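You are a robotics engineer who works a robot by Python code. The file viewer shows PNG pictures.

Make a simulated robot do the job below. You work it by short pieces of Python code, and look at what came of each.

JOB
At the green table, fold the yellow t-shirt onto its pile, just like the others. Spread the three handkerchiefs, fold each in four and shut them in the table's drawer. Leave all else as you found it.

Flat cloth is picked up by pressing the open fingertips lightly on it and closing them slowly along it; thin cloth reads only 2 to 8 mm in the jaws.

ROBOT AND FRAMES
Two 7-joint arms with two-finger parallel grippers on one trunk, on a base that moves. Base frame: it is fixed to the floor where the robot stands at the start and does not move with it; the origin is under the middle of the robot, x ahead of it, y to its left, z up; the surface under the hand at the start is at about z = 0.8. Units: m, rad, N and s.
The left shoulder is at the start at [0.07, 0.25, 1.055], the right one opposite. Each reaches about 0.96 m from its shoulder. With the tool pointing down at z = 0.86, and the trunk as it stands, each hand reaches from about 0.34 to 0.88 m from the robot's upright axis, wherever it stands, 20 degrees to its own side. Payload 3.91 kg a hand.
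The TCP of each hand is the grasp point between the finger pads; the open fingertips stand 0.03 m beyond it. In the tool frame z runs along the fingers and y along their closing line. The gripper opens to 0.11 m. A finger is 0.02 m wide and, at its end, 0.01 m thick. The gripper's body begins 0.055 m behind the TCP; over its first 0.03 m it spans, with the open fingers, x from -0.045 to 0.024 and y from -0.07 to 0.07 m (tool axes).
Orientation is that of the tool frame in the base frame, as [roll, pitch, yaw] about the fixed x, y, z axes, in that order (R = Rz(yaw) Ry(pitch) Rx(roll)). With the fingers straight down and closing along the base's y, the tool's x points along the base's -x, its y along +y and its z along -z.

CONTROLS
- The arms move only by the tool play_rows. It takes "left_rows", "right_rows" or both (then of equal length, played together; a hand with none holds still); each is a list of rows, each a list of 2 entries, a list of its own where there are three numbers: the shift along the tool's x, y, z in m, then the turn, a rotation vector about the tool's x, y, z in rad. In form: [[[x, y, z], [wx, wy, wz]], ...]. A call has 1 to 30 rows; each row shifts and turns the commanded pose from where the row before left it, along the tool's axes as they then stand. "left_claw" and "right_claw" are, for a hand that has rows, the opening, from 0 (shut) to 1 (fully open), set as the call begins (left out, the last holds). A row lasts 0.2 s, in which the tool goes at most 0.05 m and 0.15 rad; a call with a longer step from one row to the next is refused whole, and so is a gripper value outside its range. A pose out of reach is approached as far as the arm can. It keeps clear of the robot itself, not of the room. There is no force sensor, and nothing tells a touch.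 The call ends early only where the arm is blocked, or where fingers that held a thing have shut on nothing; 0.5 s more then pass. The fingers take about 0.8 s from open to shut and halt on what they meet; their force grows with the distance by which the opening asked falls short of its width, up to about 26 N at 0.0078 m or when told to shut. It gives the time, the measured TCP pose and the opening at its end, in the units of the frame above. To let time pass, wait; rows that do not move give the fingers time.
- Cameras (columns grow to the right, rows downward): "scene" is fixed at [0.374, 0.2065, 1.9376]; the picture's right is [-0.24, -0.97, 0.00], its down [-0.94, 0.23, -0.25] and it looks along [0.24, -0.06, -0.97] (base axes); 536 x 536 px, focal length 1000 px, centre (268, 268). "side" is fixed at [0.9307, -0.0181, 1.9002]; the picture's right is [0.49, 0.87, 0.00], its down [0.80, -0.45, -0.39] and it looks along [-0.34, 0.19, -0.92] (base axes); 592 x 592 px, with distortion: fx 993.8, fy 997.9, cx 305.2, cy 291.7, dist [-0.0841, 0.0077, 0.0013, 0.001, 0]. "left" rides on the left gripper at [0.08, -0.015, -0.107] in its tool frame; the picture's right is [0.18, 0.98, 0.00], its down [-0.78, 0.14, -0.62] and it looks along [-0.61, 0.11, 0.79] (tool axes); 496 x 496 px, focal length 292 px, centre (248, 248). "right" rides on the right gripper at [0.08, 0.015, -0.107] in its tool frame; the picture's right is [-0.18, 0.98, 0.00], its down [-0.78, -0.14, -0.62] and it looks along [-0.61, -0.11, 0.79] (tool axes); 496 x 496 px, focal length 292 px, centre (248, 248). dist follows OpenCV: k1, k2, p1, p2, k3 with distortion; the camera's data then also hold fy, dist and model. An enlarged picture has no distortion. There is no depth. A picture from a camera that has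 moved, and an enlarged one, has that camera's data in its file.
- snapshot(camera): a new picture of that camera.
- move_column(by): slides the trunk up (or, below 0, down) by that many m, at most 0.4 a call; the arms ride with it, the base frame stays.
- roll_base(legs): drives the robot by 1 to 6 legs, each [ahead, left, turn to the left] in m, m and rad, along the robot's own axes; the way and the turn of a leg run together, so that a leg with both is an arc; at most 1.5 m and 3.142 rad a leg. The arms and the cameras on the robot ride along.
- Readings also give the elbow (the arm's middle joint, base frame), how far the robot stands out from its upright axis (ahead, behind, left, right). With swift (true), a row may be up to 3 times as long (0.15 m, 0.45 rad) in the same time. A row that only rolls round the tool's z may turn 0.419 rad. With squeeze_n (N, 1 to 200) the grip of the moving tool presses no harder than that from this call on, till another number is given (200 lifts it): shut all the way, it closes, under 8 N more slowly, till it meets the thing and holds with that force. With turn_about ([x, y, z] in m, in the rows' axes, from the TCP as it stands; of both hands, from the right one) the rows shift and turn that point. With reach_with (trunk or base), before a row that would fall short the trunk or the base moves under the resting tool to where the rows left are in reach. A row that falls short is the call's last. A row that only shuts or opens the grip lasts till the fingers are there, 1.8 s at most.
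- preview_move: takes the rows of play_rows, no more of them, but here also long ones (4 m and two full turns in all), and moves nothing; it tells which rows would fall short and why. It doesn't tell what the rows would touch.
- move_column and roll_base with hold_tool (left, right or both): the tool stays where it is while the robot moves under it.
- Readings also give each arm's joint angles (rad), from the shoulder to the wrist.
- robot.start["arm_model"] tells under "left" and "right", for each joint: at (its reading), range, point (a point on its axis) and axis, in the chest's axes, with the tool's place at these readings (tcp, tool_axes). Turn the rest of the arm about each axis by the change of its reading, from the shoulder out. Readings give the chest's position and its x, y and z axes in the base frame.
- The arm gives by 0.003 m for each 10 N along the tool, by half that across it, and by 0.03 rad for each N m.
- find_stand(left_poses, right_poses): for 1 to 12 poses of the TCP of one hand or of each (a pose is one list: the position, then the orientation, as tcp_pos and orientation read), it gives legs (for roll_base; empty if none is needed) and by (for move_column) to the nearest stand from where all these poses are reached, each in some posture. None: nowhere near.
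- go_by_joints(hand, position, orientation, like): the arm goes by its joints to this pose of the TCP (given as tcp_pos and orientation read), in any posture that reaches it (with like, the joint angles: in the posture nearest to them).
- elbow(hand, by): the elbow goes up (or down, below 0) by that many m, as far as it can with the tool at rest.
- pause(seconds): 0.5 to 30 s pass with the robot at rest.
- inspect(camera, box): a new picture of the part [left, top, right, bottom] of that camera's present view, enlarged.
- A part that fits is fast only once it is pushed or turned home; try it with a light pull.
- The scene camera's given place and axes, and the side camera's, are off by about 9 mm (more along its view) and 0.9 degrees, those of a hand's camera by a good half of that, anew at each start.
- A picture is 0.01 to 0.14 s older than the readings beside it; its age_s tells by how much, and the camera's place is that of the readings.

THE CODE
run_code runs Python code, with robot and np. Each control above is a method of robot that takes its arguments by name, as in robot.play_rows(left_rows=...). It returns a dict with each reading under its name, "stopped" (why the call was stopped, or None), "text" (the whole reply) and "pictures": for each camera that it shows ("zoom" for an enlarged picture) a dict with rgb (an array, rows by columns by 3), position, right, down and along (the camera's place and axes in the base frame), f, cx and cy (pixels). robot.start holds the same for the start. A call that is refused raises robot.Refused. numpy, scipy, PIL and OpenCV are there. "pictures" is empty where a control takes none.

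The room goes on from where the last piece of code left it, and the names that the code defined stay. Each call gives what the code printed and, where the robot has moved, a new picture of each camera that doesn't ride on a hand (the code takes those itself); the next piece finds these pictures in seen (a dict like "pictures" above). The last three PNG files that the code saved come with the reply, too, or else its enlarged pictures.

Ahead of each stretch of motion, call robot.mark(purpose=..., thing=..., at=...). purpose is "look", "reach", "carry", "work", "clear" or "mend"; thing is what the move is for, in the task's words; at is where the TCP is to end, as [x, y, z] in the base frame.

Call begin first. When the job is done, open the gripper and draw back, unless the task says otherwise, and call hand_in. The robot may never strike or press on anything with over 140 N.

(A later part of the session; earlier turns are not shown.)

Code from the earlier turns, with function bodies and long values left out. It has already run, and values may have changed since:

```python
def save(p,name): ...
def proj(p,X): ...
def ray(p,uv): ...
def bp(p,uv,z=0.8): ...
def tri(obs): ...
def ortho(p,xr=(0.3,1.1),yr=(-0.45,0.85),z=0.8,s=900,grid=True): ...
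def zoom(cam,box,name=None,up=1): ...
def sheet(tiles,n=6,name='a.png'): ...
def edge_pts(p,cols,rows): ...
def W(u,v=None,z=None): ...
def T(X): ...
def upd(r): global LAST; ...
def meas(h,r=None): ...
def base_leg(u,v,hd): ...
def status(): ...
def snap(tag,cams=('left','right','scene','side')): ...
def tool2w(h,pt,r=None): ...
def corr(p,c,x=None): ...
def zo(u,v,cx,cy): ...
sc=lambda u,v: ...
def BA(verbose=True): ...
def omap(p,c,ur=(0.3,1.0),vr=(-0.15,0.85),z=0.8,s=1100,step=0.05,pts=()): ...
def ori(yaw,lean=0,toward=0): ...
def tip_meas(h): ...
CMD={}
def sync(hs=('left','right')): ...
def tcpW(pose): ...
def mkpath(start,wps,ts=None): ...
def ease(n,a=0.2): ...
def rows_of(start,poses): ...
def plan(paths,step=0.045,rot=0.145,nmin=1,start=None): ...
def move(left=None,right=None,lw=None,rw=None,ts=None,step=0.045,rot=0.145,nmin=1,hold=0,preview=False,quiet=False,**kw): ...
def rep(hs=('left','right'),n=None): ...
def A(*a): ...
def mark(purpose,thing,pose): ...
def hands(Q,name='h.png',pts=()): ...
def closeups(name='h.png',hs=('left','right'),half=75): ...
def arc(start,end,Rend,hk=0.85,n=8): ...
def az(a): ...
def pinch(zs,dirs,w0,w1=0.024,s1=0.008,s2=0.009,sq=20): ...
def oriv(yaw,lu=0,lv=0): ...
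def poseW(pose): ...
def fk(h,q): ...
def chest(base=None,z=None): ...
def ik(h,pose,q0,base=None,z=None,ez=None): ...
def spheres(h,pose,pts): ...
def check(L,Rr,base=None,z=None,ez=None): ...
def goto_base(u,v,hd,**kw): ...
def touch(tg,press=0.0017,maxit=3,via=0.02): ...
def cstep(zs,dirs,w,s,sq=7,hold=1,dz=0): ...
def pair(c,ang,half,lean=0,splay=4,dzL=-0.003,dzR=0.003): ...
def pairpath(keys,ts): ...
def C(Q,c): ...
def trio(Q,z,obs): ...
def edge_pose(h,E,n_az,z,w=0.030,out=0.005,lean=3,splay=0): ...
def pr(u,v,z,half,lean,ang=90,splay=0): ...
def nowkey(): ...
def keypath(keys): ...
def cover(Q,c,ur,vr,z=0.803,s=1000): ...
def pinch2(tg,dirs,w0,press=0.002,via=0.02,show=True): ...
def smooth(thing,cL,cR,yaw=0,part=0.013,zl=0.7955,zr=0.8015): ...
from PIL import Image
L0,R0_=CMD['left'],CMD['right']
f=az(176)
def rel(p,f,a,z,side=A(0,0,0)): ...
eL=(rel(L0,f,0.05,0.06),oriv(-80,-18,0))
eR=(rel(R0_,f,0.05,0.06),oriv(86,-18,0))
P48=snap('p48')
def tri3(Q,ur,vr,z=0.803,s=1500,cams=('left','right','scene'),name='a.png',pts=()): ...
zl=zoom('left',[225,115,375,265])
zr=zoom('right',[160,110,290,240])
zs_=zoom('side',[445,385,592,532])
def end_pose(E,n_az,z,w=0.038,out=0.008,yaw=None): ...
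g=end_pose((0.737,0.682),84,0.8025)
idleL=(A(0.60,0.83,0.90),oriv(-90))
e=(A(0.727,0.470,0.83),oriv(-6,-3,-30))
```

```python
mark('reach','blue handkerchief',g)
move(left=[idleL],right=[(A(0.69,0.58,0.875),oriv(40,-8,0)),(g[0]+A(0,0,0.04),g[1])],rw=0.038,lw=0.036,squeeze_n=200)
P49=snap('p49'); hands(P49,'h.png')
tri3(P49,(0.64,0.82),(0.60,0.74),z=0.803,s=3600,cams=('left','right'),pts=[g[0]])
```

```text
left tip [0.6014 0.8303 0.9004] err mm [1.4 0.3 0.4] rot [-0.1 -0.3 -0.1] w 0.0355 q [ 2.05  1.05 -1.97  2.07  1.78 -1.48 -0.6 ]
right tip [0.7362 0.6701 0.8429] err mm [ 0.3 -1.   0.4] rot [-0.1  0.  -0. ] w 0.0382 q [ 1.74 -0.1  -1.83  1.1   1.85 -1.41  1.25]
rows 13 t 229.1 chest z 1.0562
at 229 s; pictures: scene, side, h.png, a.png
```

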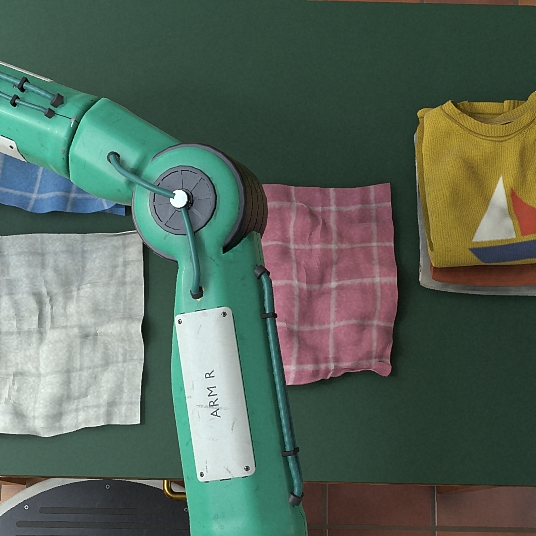

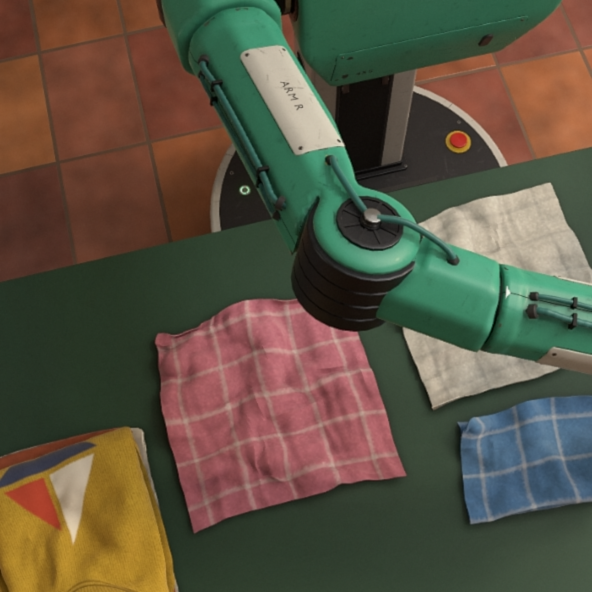

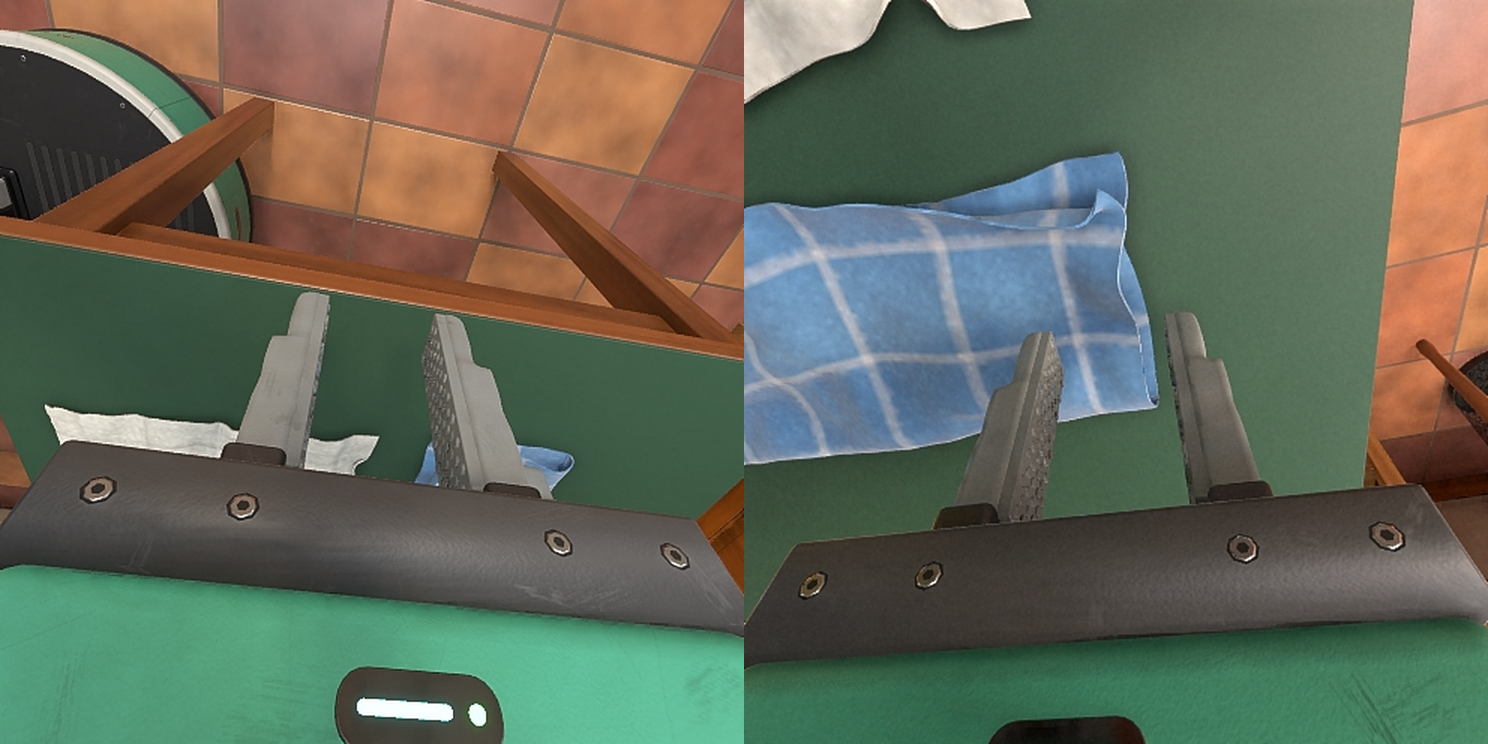

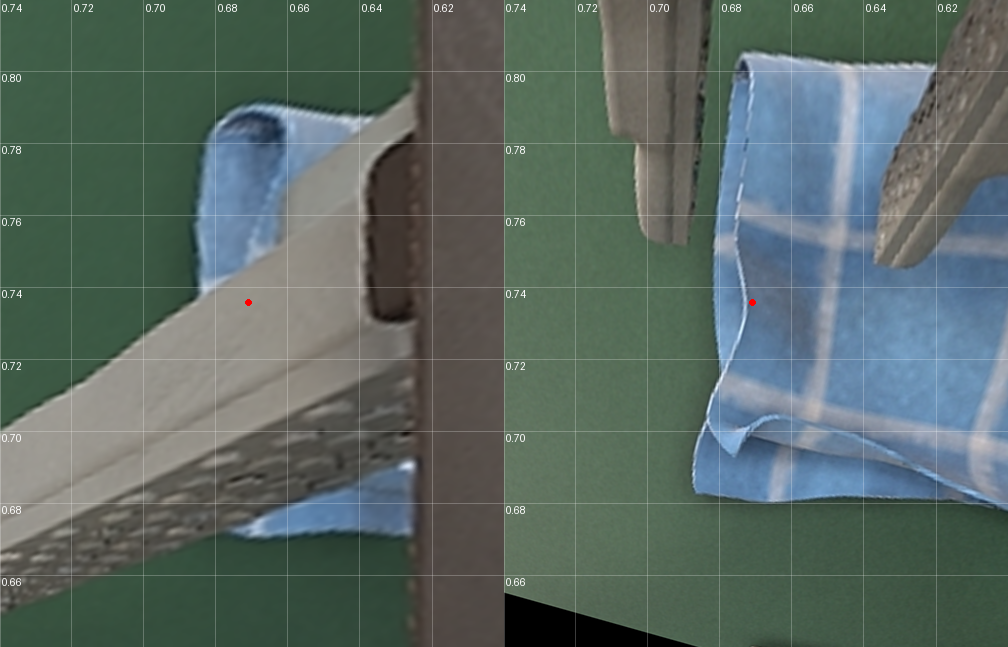

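```python
g=end_pose((0.741,0.681),86,0.8025,w=0.038,out=0.006); print(g[0])
zs=touch({'right':g},press=0.002)
closeups('h.png',('right',),100)
```

```text
[0.74009317 0.66803167 0.8025    ]
touch {'right': (0.8044, 1.9)}
at 230 s; pictures: scene, side, h.png
```

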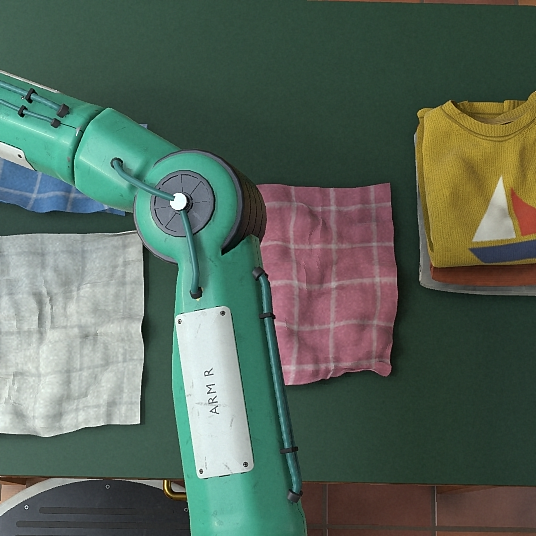

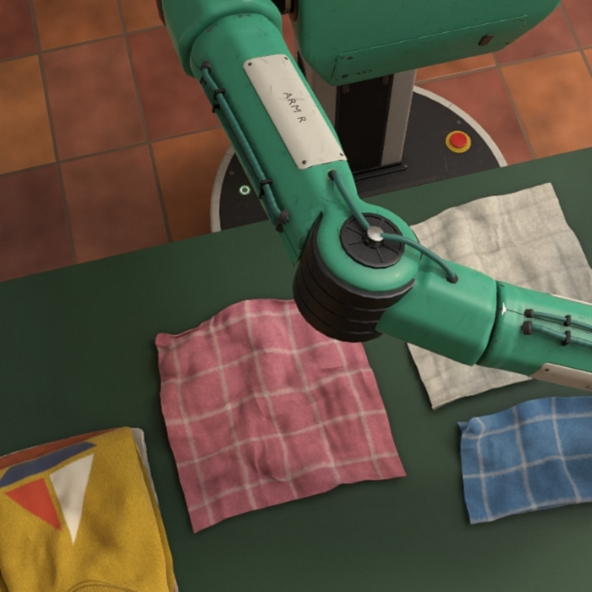

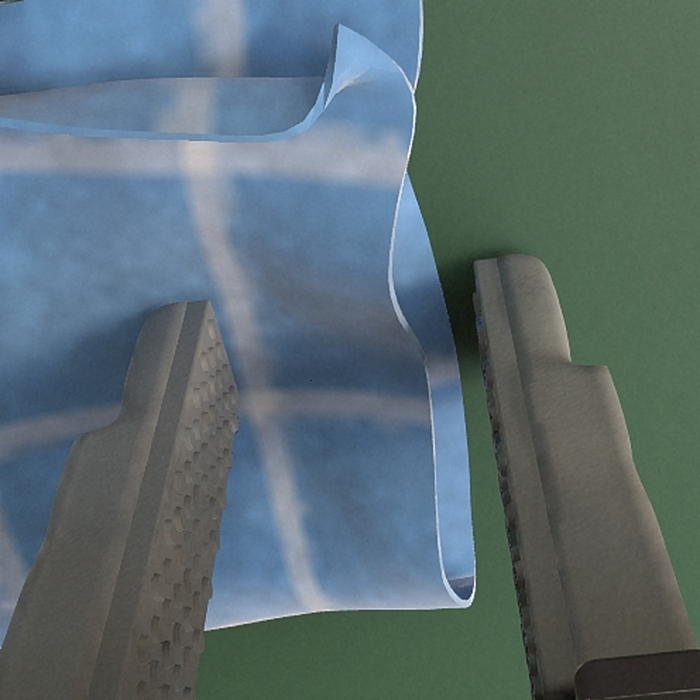

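```python
dirs={'right':az(-94)}
cstep(zs,dirs,0.018,0.0072)
cstep(zs,dirs,0.0,0.0072,sq=20,hold=3,dz=0.0003)
closeups('h.png',('right',),100); rep(('right',))
```

```text
w {'right': 0.0265} dz {'right': 1.7}
w {'right': 0.0105} dz {'right': 1.4}
right tip [0.7399 0.6527 0.8041] err mm [ 0.8 -1.   1.4] rot [-0.1 -0.2 -0. ] w 0.0105 q [ 1.69 -0.06 -1.86  1.13  1.8  -1.36  1.22]
rows None t 232.2 chest z 1.0561
at 232 s; pictures: scene, side, h.png
```

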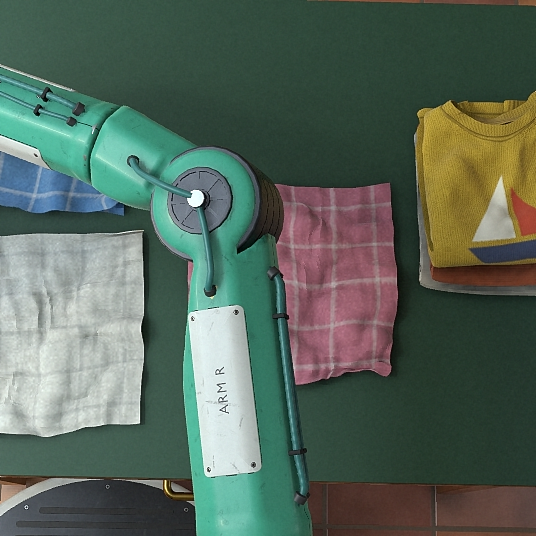

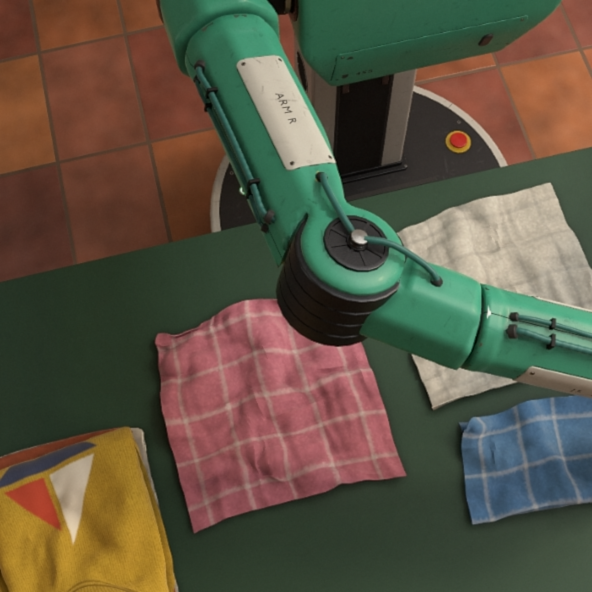

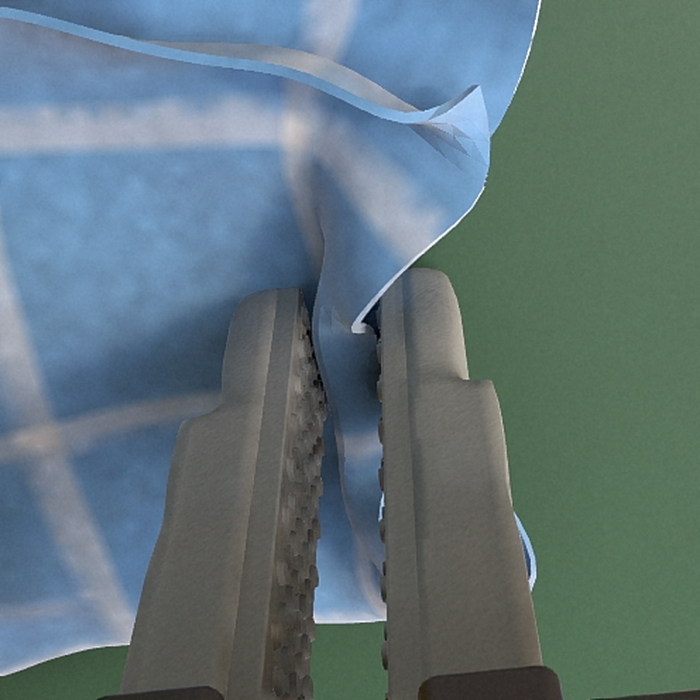

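```python
r=robot.snapshot(camera='right'); print({k:v for k,v in r.items() if 'width' in k or k=='time' or k=='t'}); upd(r) if 'right_grip_width' in r else None
closeups('h.png',('right',),100)
zoom('left',[270,270,400,350],'a.png')
```

```text
{}
at 232 s; pictures: h.png, a.png
```

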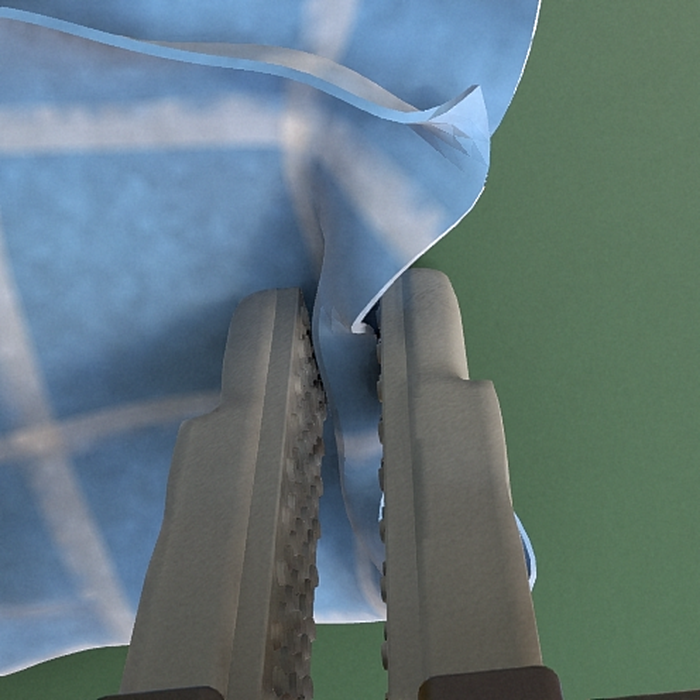

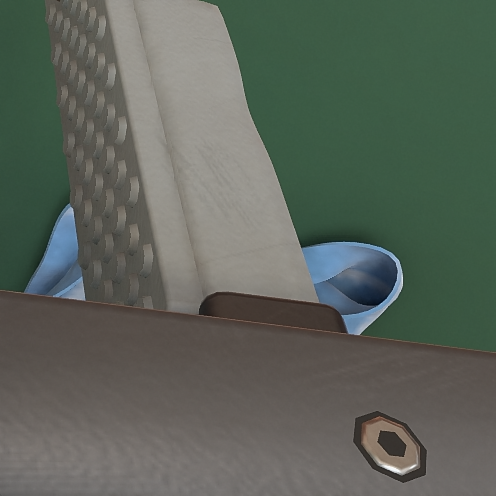

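```python
e=(A(0.727,0.475,0.829),oriv(-4.5,-2.4,-30))
fR=arc(CMD['right'],e[0],e[1],hk=0.85)
mark('work','blue handkerchief',e)
move(right=lambda t:fR(0.62*t),step=0.028)
P50=snap('p50'); hands(P50,'h.png')
zoom('side',[420,360,592,532],'a.png')
```

```text
right tip [0.7313 0.5333 0.8913] err mm [ 0.3 -1.   0.3] rot [0.1 0.2 0.3] w 0.0105 q [ 1.75  0.42 -1.7   1.55  1.87 -1.21  1.15]
rows 8 t 234.4 chest z 1.0567
at 235 s; pictures: scene, side, h.png, a.png
```

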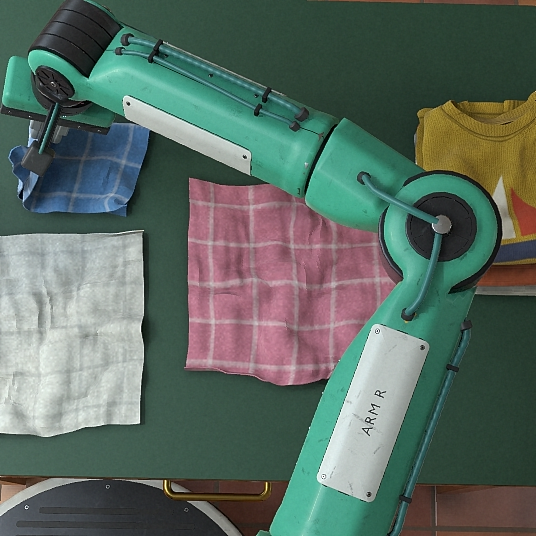

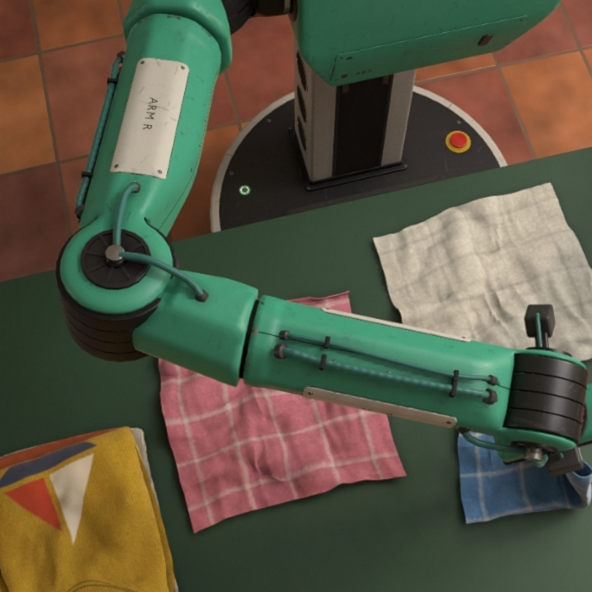

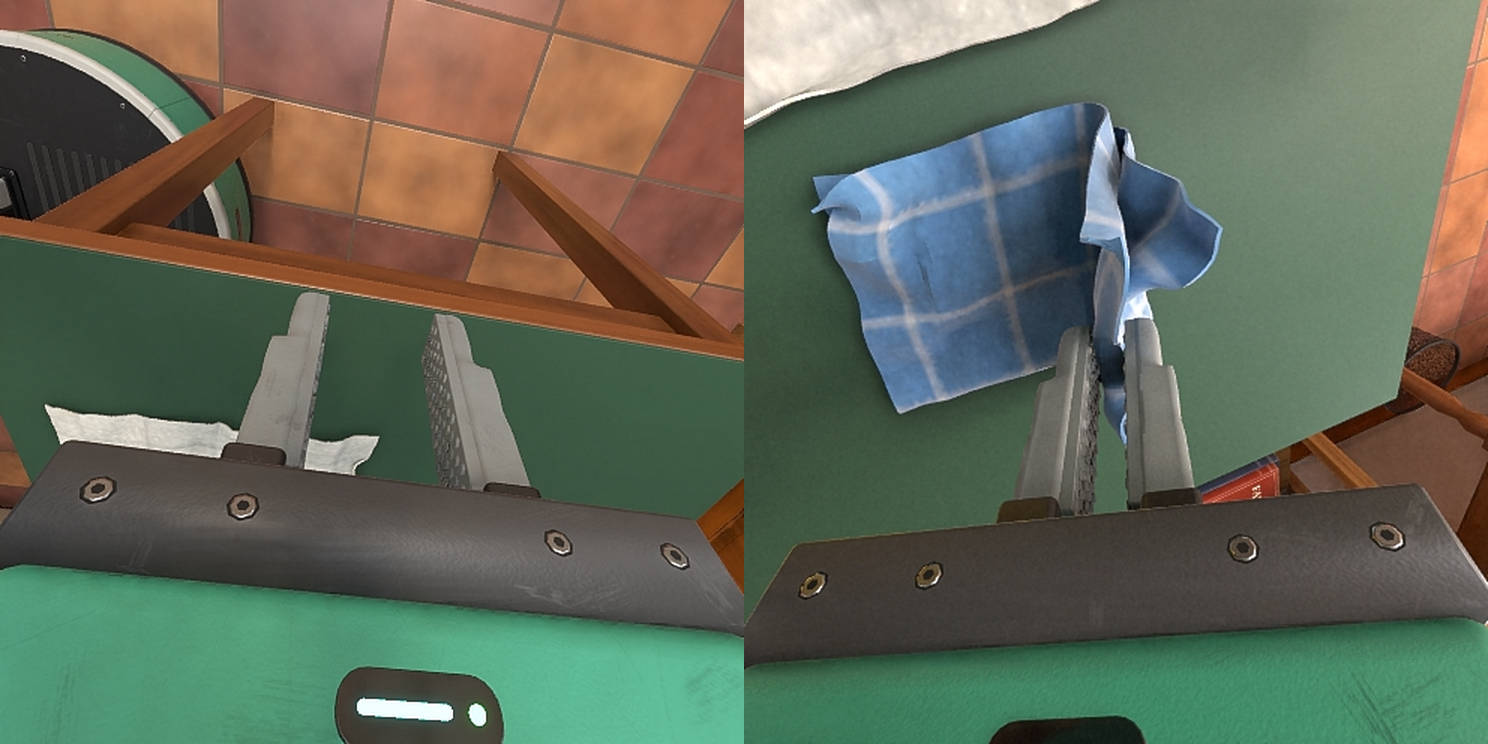

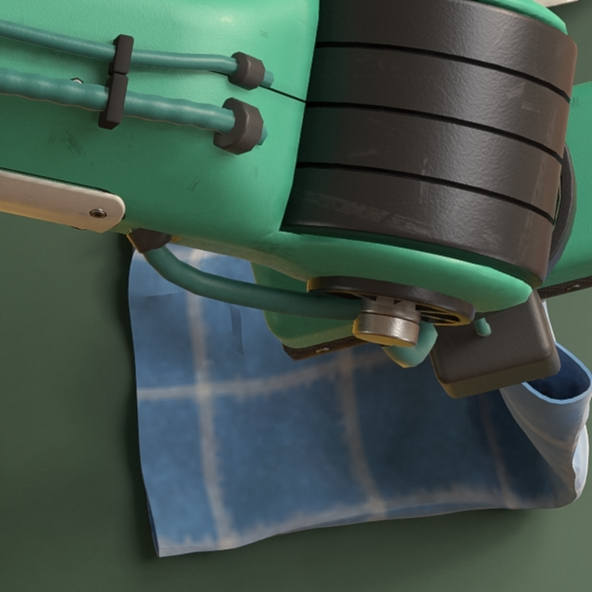

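```python
move(right=lambda t:fR(0.62+0.38*t),step=0.022)
P51=snap('p51'); hands(P51,'h.png')
tri3(P51,(0.62,0.84),(0.39,0.62),z=0.803,s=2400,cams=('right','scene','side'))
```

```text
right tip [0.7276 0.4731 0.8292] err mm [ 0.6 -1.9  0.2] rot [ 0.  -0.1  0.1] w 0.0105 q [ 1.59  0.64 -1.68  1.66  1.85 -1.01  1.  ]
rows 6 t 236.5 chest z 1.0549
at 237 s; pictures: scene, side, h.png, a.png
```

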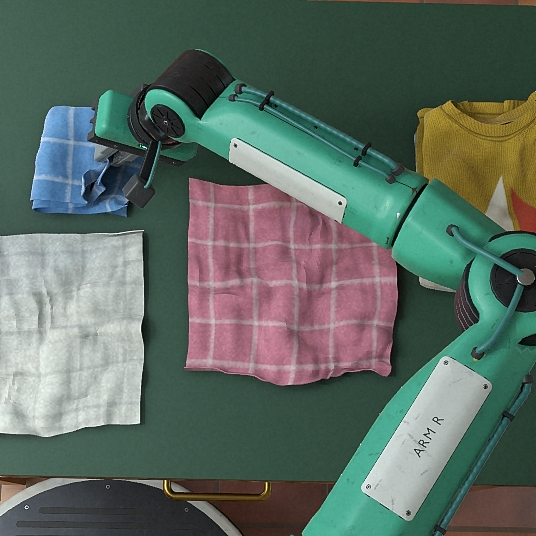

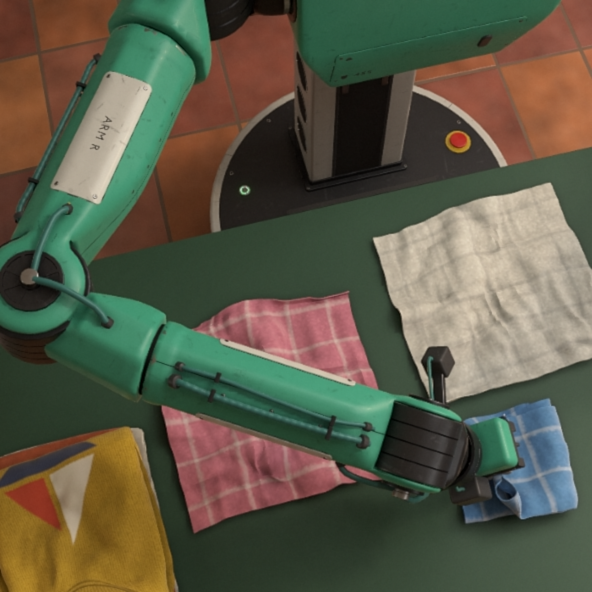

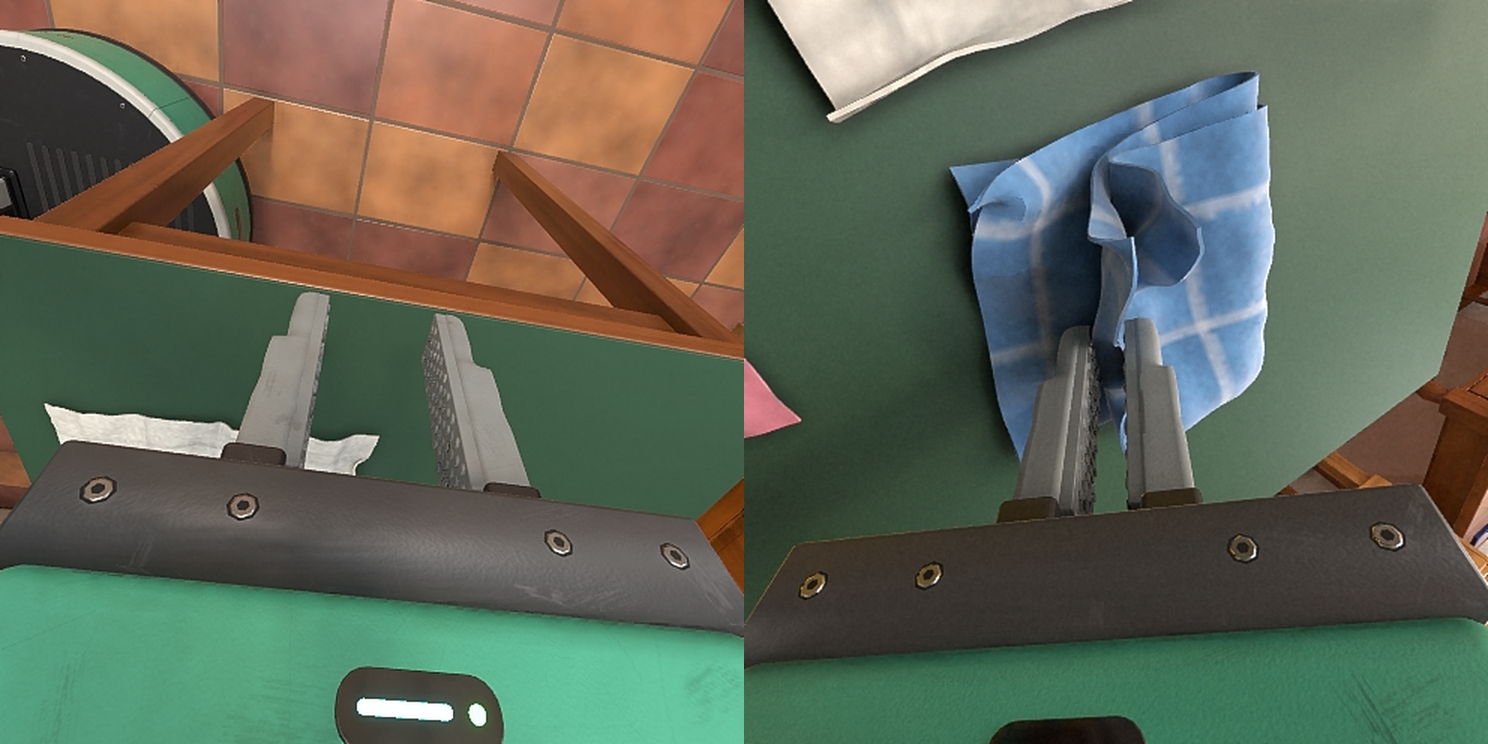

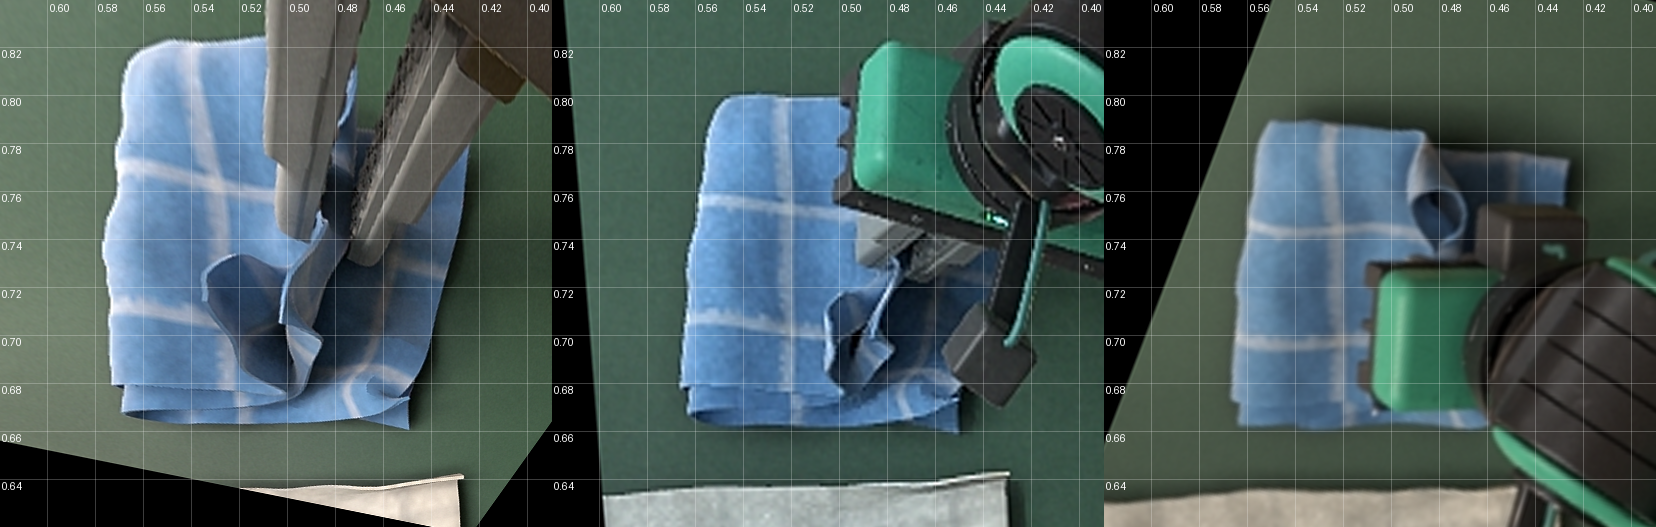

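```python
p=CMD['right'][0].copy(); f=az(-94.5)
Rl=oriv(-4.5,-3.3,-42)
p1=p+f*0.006+A(-0.005,0,-0.002)
move(right=[(p1,Rl)],quiet=True)
eR=(p1+f*0.07+A(0,0,0.06),oriv(-4.5,-2,-25))
mark('clear','blue handkerchief',eR)
move(right=[(p1+f*0.004+A(0,0,0.002),None)],rw=0.026,nmin=2,squeeze_n=200,quiet=True)
move(right=[(p1+f*0.03+A(0,0,-0.002),None),(p1+f*0.056+A(0,0,0.0),None),eR],ts=[0,0.35,0.65,1],nmin=7)
P52=snap('p52'); hands(P52,'h.png')
tri3(P52,(0.62,0.84),(0.39,0.62),z=0.803,s=2400,cams=('right','scene','side'))
```

```text
right tip [0.7165 0.3983 0.8865] err mm [ 0.5 -0.9 -0.5] rot [-0.1  0.   0. ] w 0.0265 q [ 1.68  0.77 -1.65  1.72  1.89 -1.19  0.96]
rows 7 t 240.7 chest z 1.0583
at 241 s; pictures: scene, side, h.png, a.png
```

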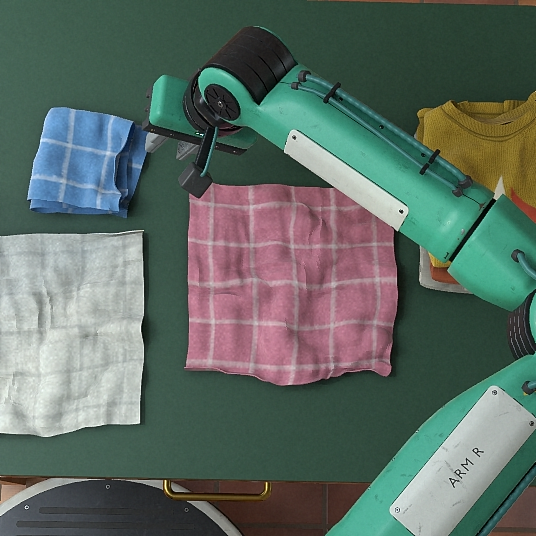

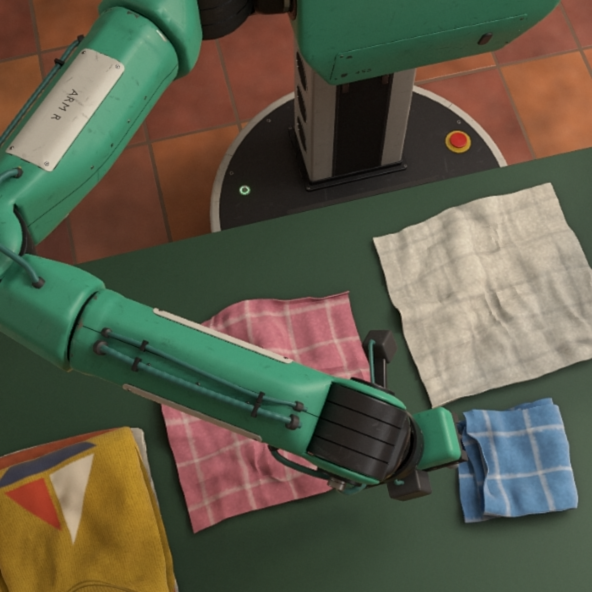

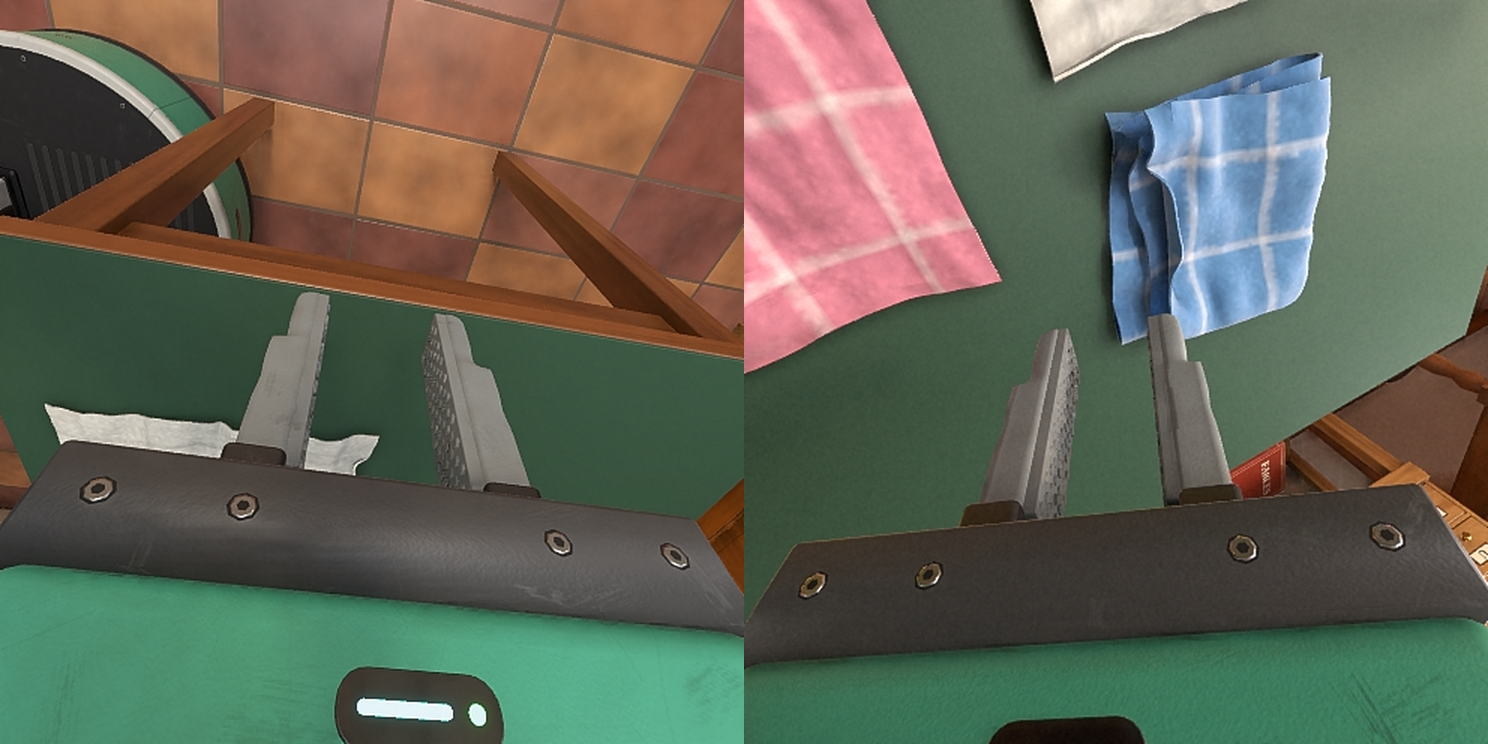

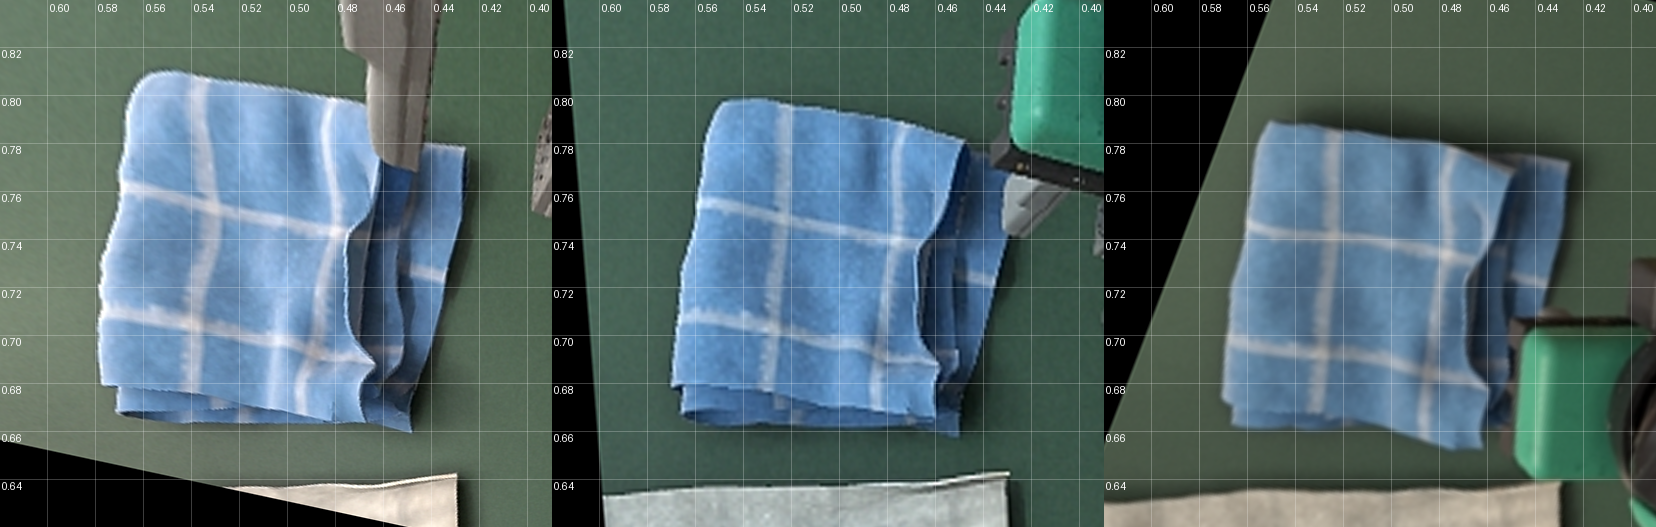

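```python
zr=zoom('right',[215,25,425,235]); z1=zoom('side',[445,385,592,532]); z2=zoom('scene',[15,90,165,240])
sheet([Image.fromarray(z['rgb']).resize((620,620),Image.LANCZOS) for z in (zr,z1,z2)],3,'a.png')
for nm,o in {'far-left':{'scene':(0.797,0.549),'side':(0.789,0.550),'right':(0.809,0.557)},'near-left top':{'scene':(0.679,0.570),'side':(0.673,0.570),'right':(0.680,0.577)},'near-right top':{'scene':(0.666,0.460),'side':(0.653,0.462),'right':(0.664,0.469)},'far-right top':{'scene':(0.781,0.447),'side':(0.769,0.450)},'mid':{'scene':(0.749,0.523),'side':(0.741,0.526),'right':(0.753,0.532)}}.items():
    print(nm,trio(P52,0.803,o))
```

```text
far-left (array([0.7917, 0.5438, 0.8198]), array([0.0024, 0.0013, 0.0035]))
near-left top (array([0.676 , 0.5668, 0.8135]), array([0.0008, 0.0008, 0.0014]))
near-right top (array([0.6588, 0.4565, 0.8276]), array([0.0007, 0.0002, 0.0008]))
far-right top (array([0.7717, 0.4446, 0.8253]), array([0.0006, 0.0006]))
mid (array([0.7435, 0.5206, 0.818 ]), array([0.0007, 0.0011, 0.0007]))
at 241 s; pictures: a.png
```

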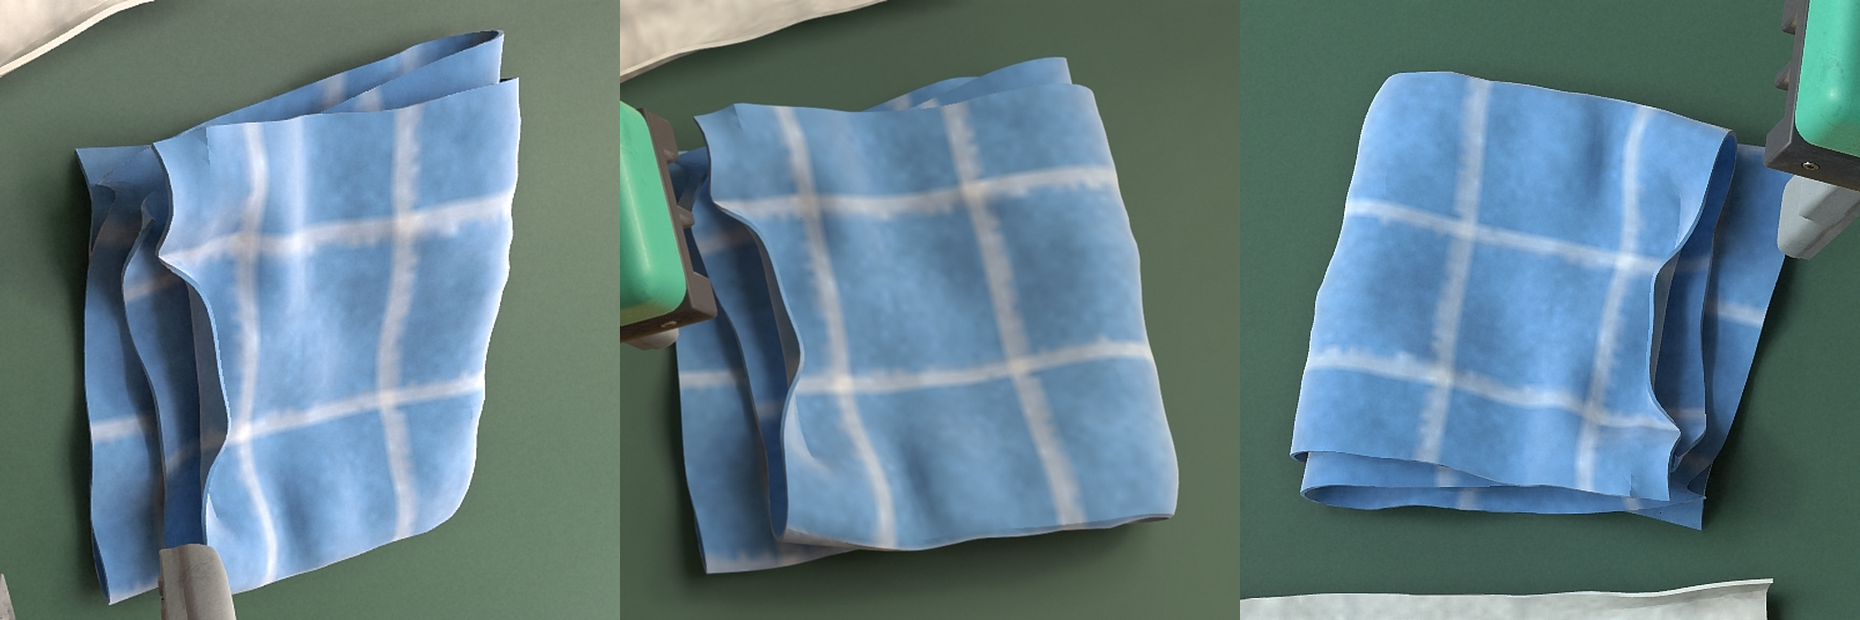

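```python
gR=(A(0.43,0.44,0.86),oriv(90))
mark('reach','white handkerchief',gR)
goto_base(0.04,0.39,0)
hL=(A(0.425,0.652,0.862),oriv(-88)); hR=(A(0.44,0.438,0.868),oriv(92))
check([hL],[hR])
move(left=[hL],right=[hR],preview=True)
P53=snap('p53')
tri3(P53,(0.36,0.68),(0.38,0.72),z=0.801,s=1500,cams=('left','scene','side'))
```

```text
left uvz [0.5325 0.688  0.9309] x [-0.  1.  0.] z [ 0.01  0.01 -1.  ] w 0.0355 q [2.047, 1.045, -1.965, 2.07, 1.778, -1.482, -0.6] elb [0.3  0.98 1.15]
right uvz [0.6506 0.2448 0.9144] x [-1.    0.07 -0.  ] z [ 0.03  0.42 -0.9 ] w 0.0265 q [1.684, 0.777, -1.649, 1.717, 1.894, -1.19, 0.963] elb [ 0.41 -0.12  1.09]
base [0.039 0.39 ] 0.4 chest z 1.0581 t 242.5 stopped None
[0.425 0.652 0.862] clr 0.099 11 11 err 0.000 0.000 [ 2.   1.1 -1.9  2.4  1.7 -1.4 -0.3] [ 1.7  0.2 -1.7  2.   1.7 -1.5  0.2]
14 rows: every row is in reach
at 242 s; pictures: scene, side, a.png
```

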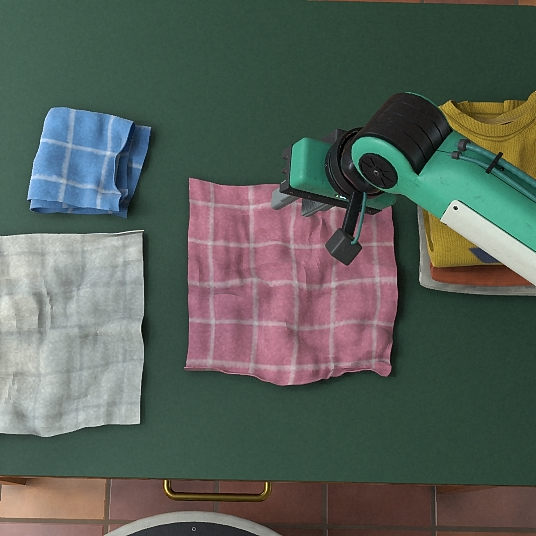

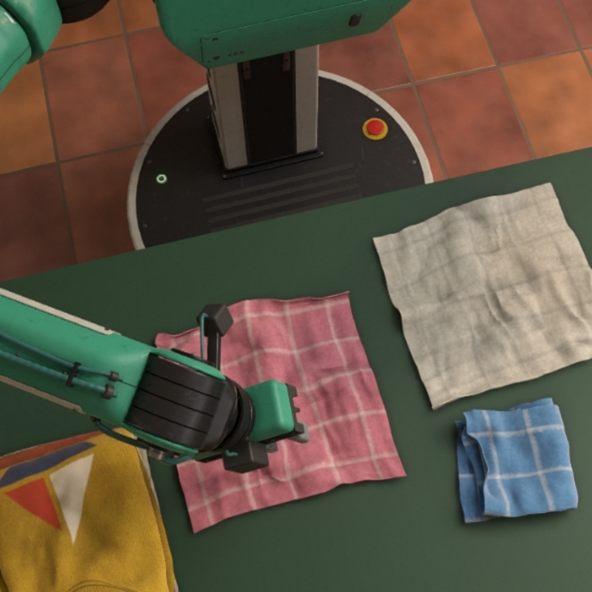

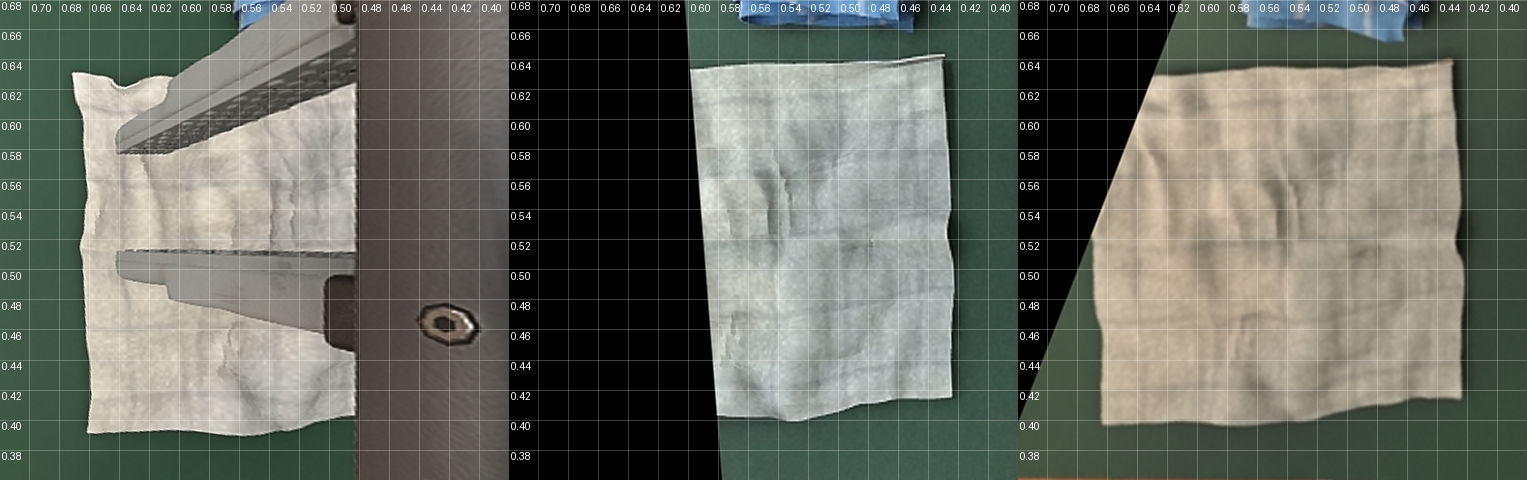

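```python
gL=edge_pose('left',(0.391,0.647),181,0.796,w=0.035,out=0.008,lean=0)
gR=edge_pose('right',(0.416,0.441),182,0.802,w=0.035,out=0.008,lean=0)
check([gL],[gR])
mark('reach','white handkerchief',gR)
move(left=[(gL[0]+A(0,0,0.035),gL[1])],right=[(gR[0]+A(0,0,0.035),gR[1])],lw=0.035,rw=0.035,nmin=4,squeeze_n=200,quiet=True)
Q=snap('p54',('left','right'))
sheet([omap(Q['left'],'left',ur=(0.36,0.46),vr=(0.60,0.70),z=0.801,s=6000,step=0.01,pts=[gL[0]]),omap(Q['right'],'right',ur=(0.38,0.48),vr=(0.39,0.49),z=0.803,s=6000,step=0.01,pts=[gR[0]])],2,'a.png'); rep()
```

```text
[0.4   0.647 0.796] clr 0.091 11 11 err 0.000 0.000 [ 2.   1.1 -2.2  2.5  1.5 -1.3 -0.2] [ 1.8  0.2 -1.8  2.   1.6 -1.3  0.2]
left tip [0.4004 0.6482 0.8308] err mm [-0.1  1.  -0.2] rot [ 0.2 -0.1 -0.2] w 0.0355 q [ 1.96  1.11 -2.03  2.48  1.59 -1.38 -0.23]
right tip [0.4255 0.4424 0.8367] err mm [-0.   1.1 -0.3] rot [-0.  0. -0.] w 0.0355 q [ 1.73  0.2  -1.71  2.06  1.66 -1.4   0.24]
rows None t 246.1 chest z 1.059
at 246 s; pictures: scene, side, a.png
```

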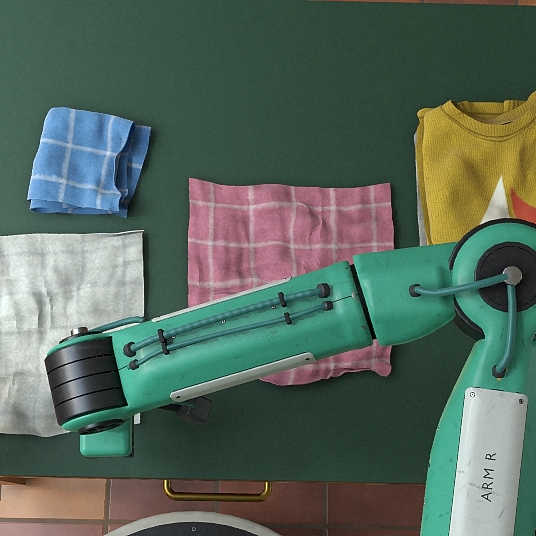

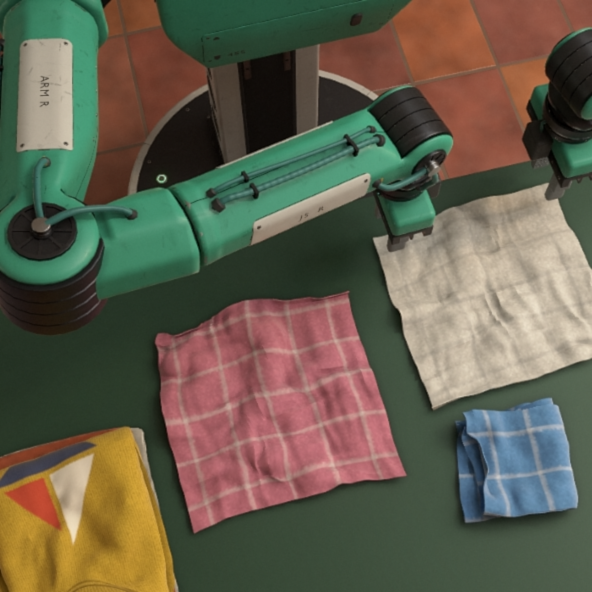

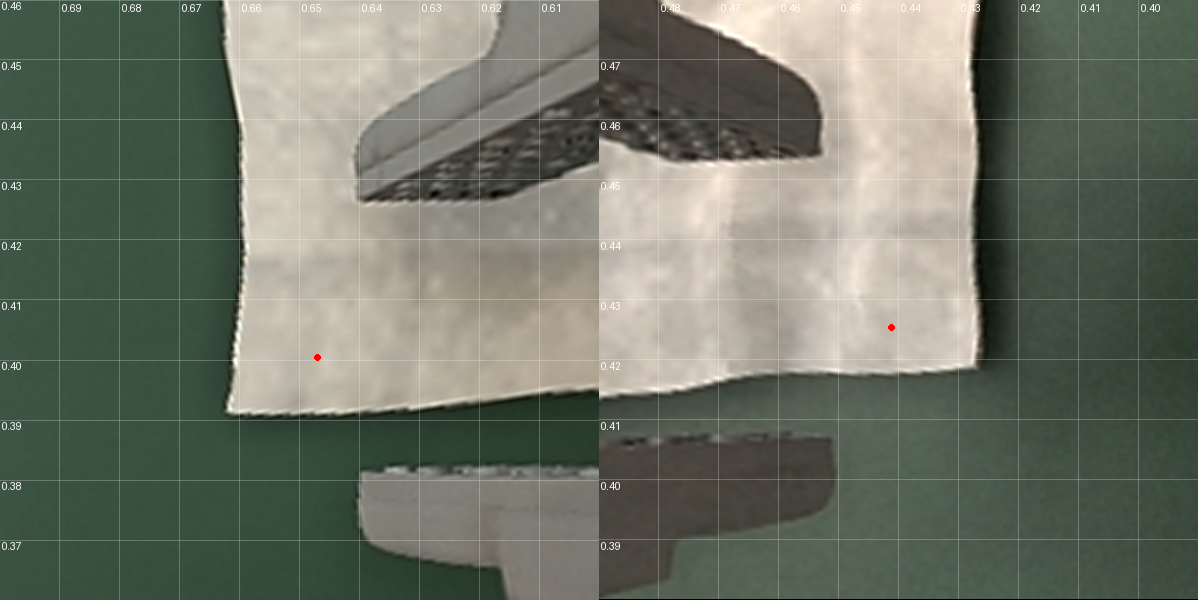

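```python
gL=edge_pose('left',(0.3915,0.647),179,0.796,w=0.035,out=0.007,lean=0)
gR=edge_pose('right',(0.418,0.441),182,0.802,w=0.035,out=0.008,lean=0)
zs=touch({'left':gL,'right':gR},press=0.002)
closeups('h.png',half=90); rep()
```

```text
touch {'left': (0.7983, 2.3), 'right': (0.8026, 0.6)}
touch {'left': (0.7983, 2.3), 'right': (0.8022, 3.2)}
left tip [0.4019 0.6475 0.7983] err mm [-0.1  0.7  2.3] rot [ 0.1 -0.4  0. ] w 0.0357 q [ 1.9   1.09 -2.09  2.47  1.48 -1.32 -0.24]
right tip [0.4281 0.4416 0.8022] err mm [0.6 0.2 3.2] rot [ 0.  -0.3 -0. ] w 0.0355 q [ 1.68  0.19 -1.76  2.05  1.58 -1.37  0.24]
rows None t 247.6 chest z 1.0583
at 248 s; pictures: scene, side, h.png
```

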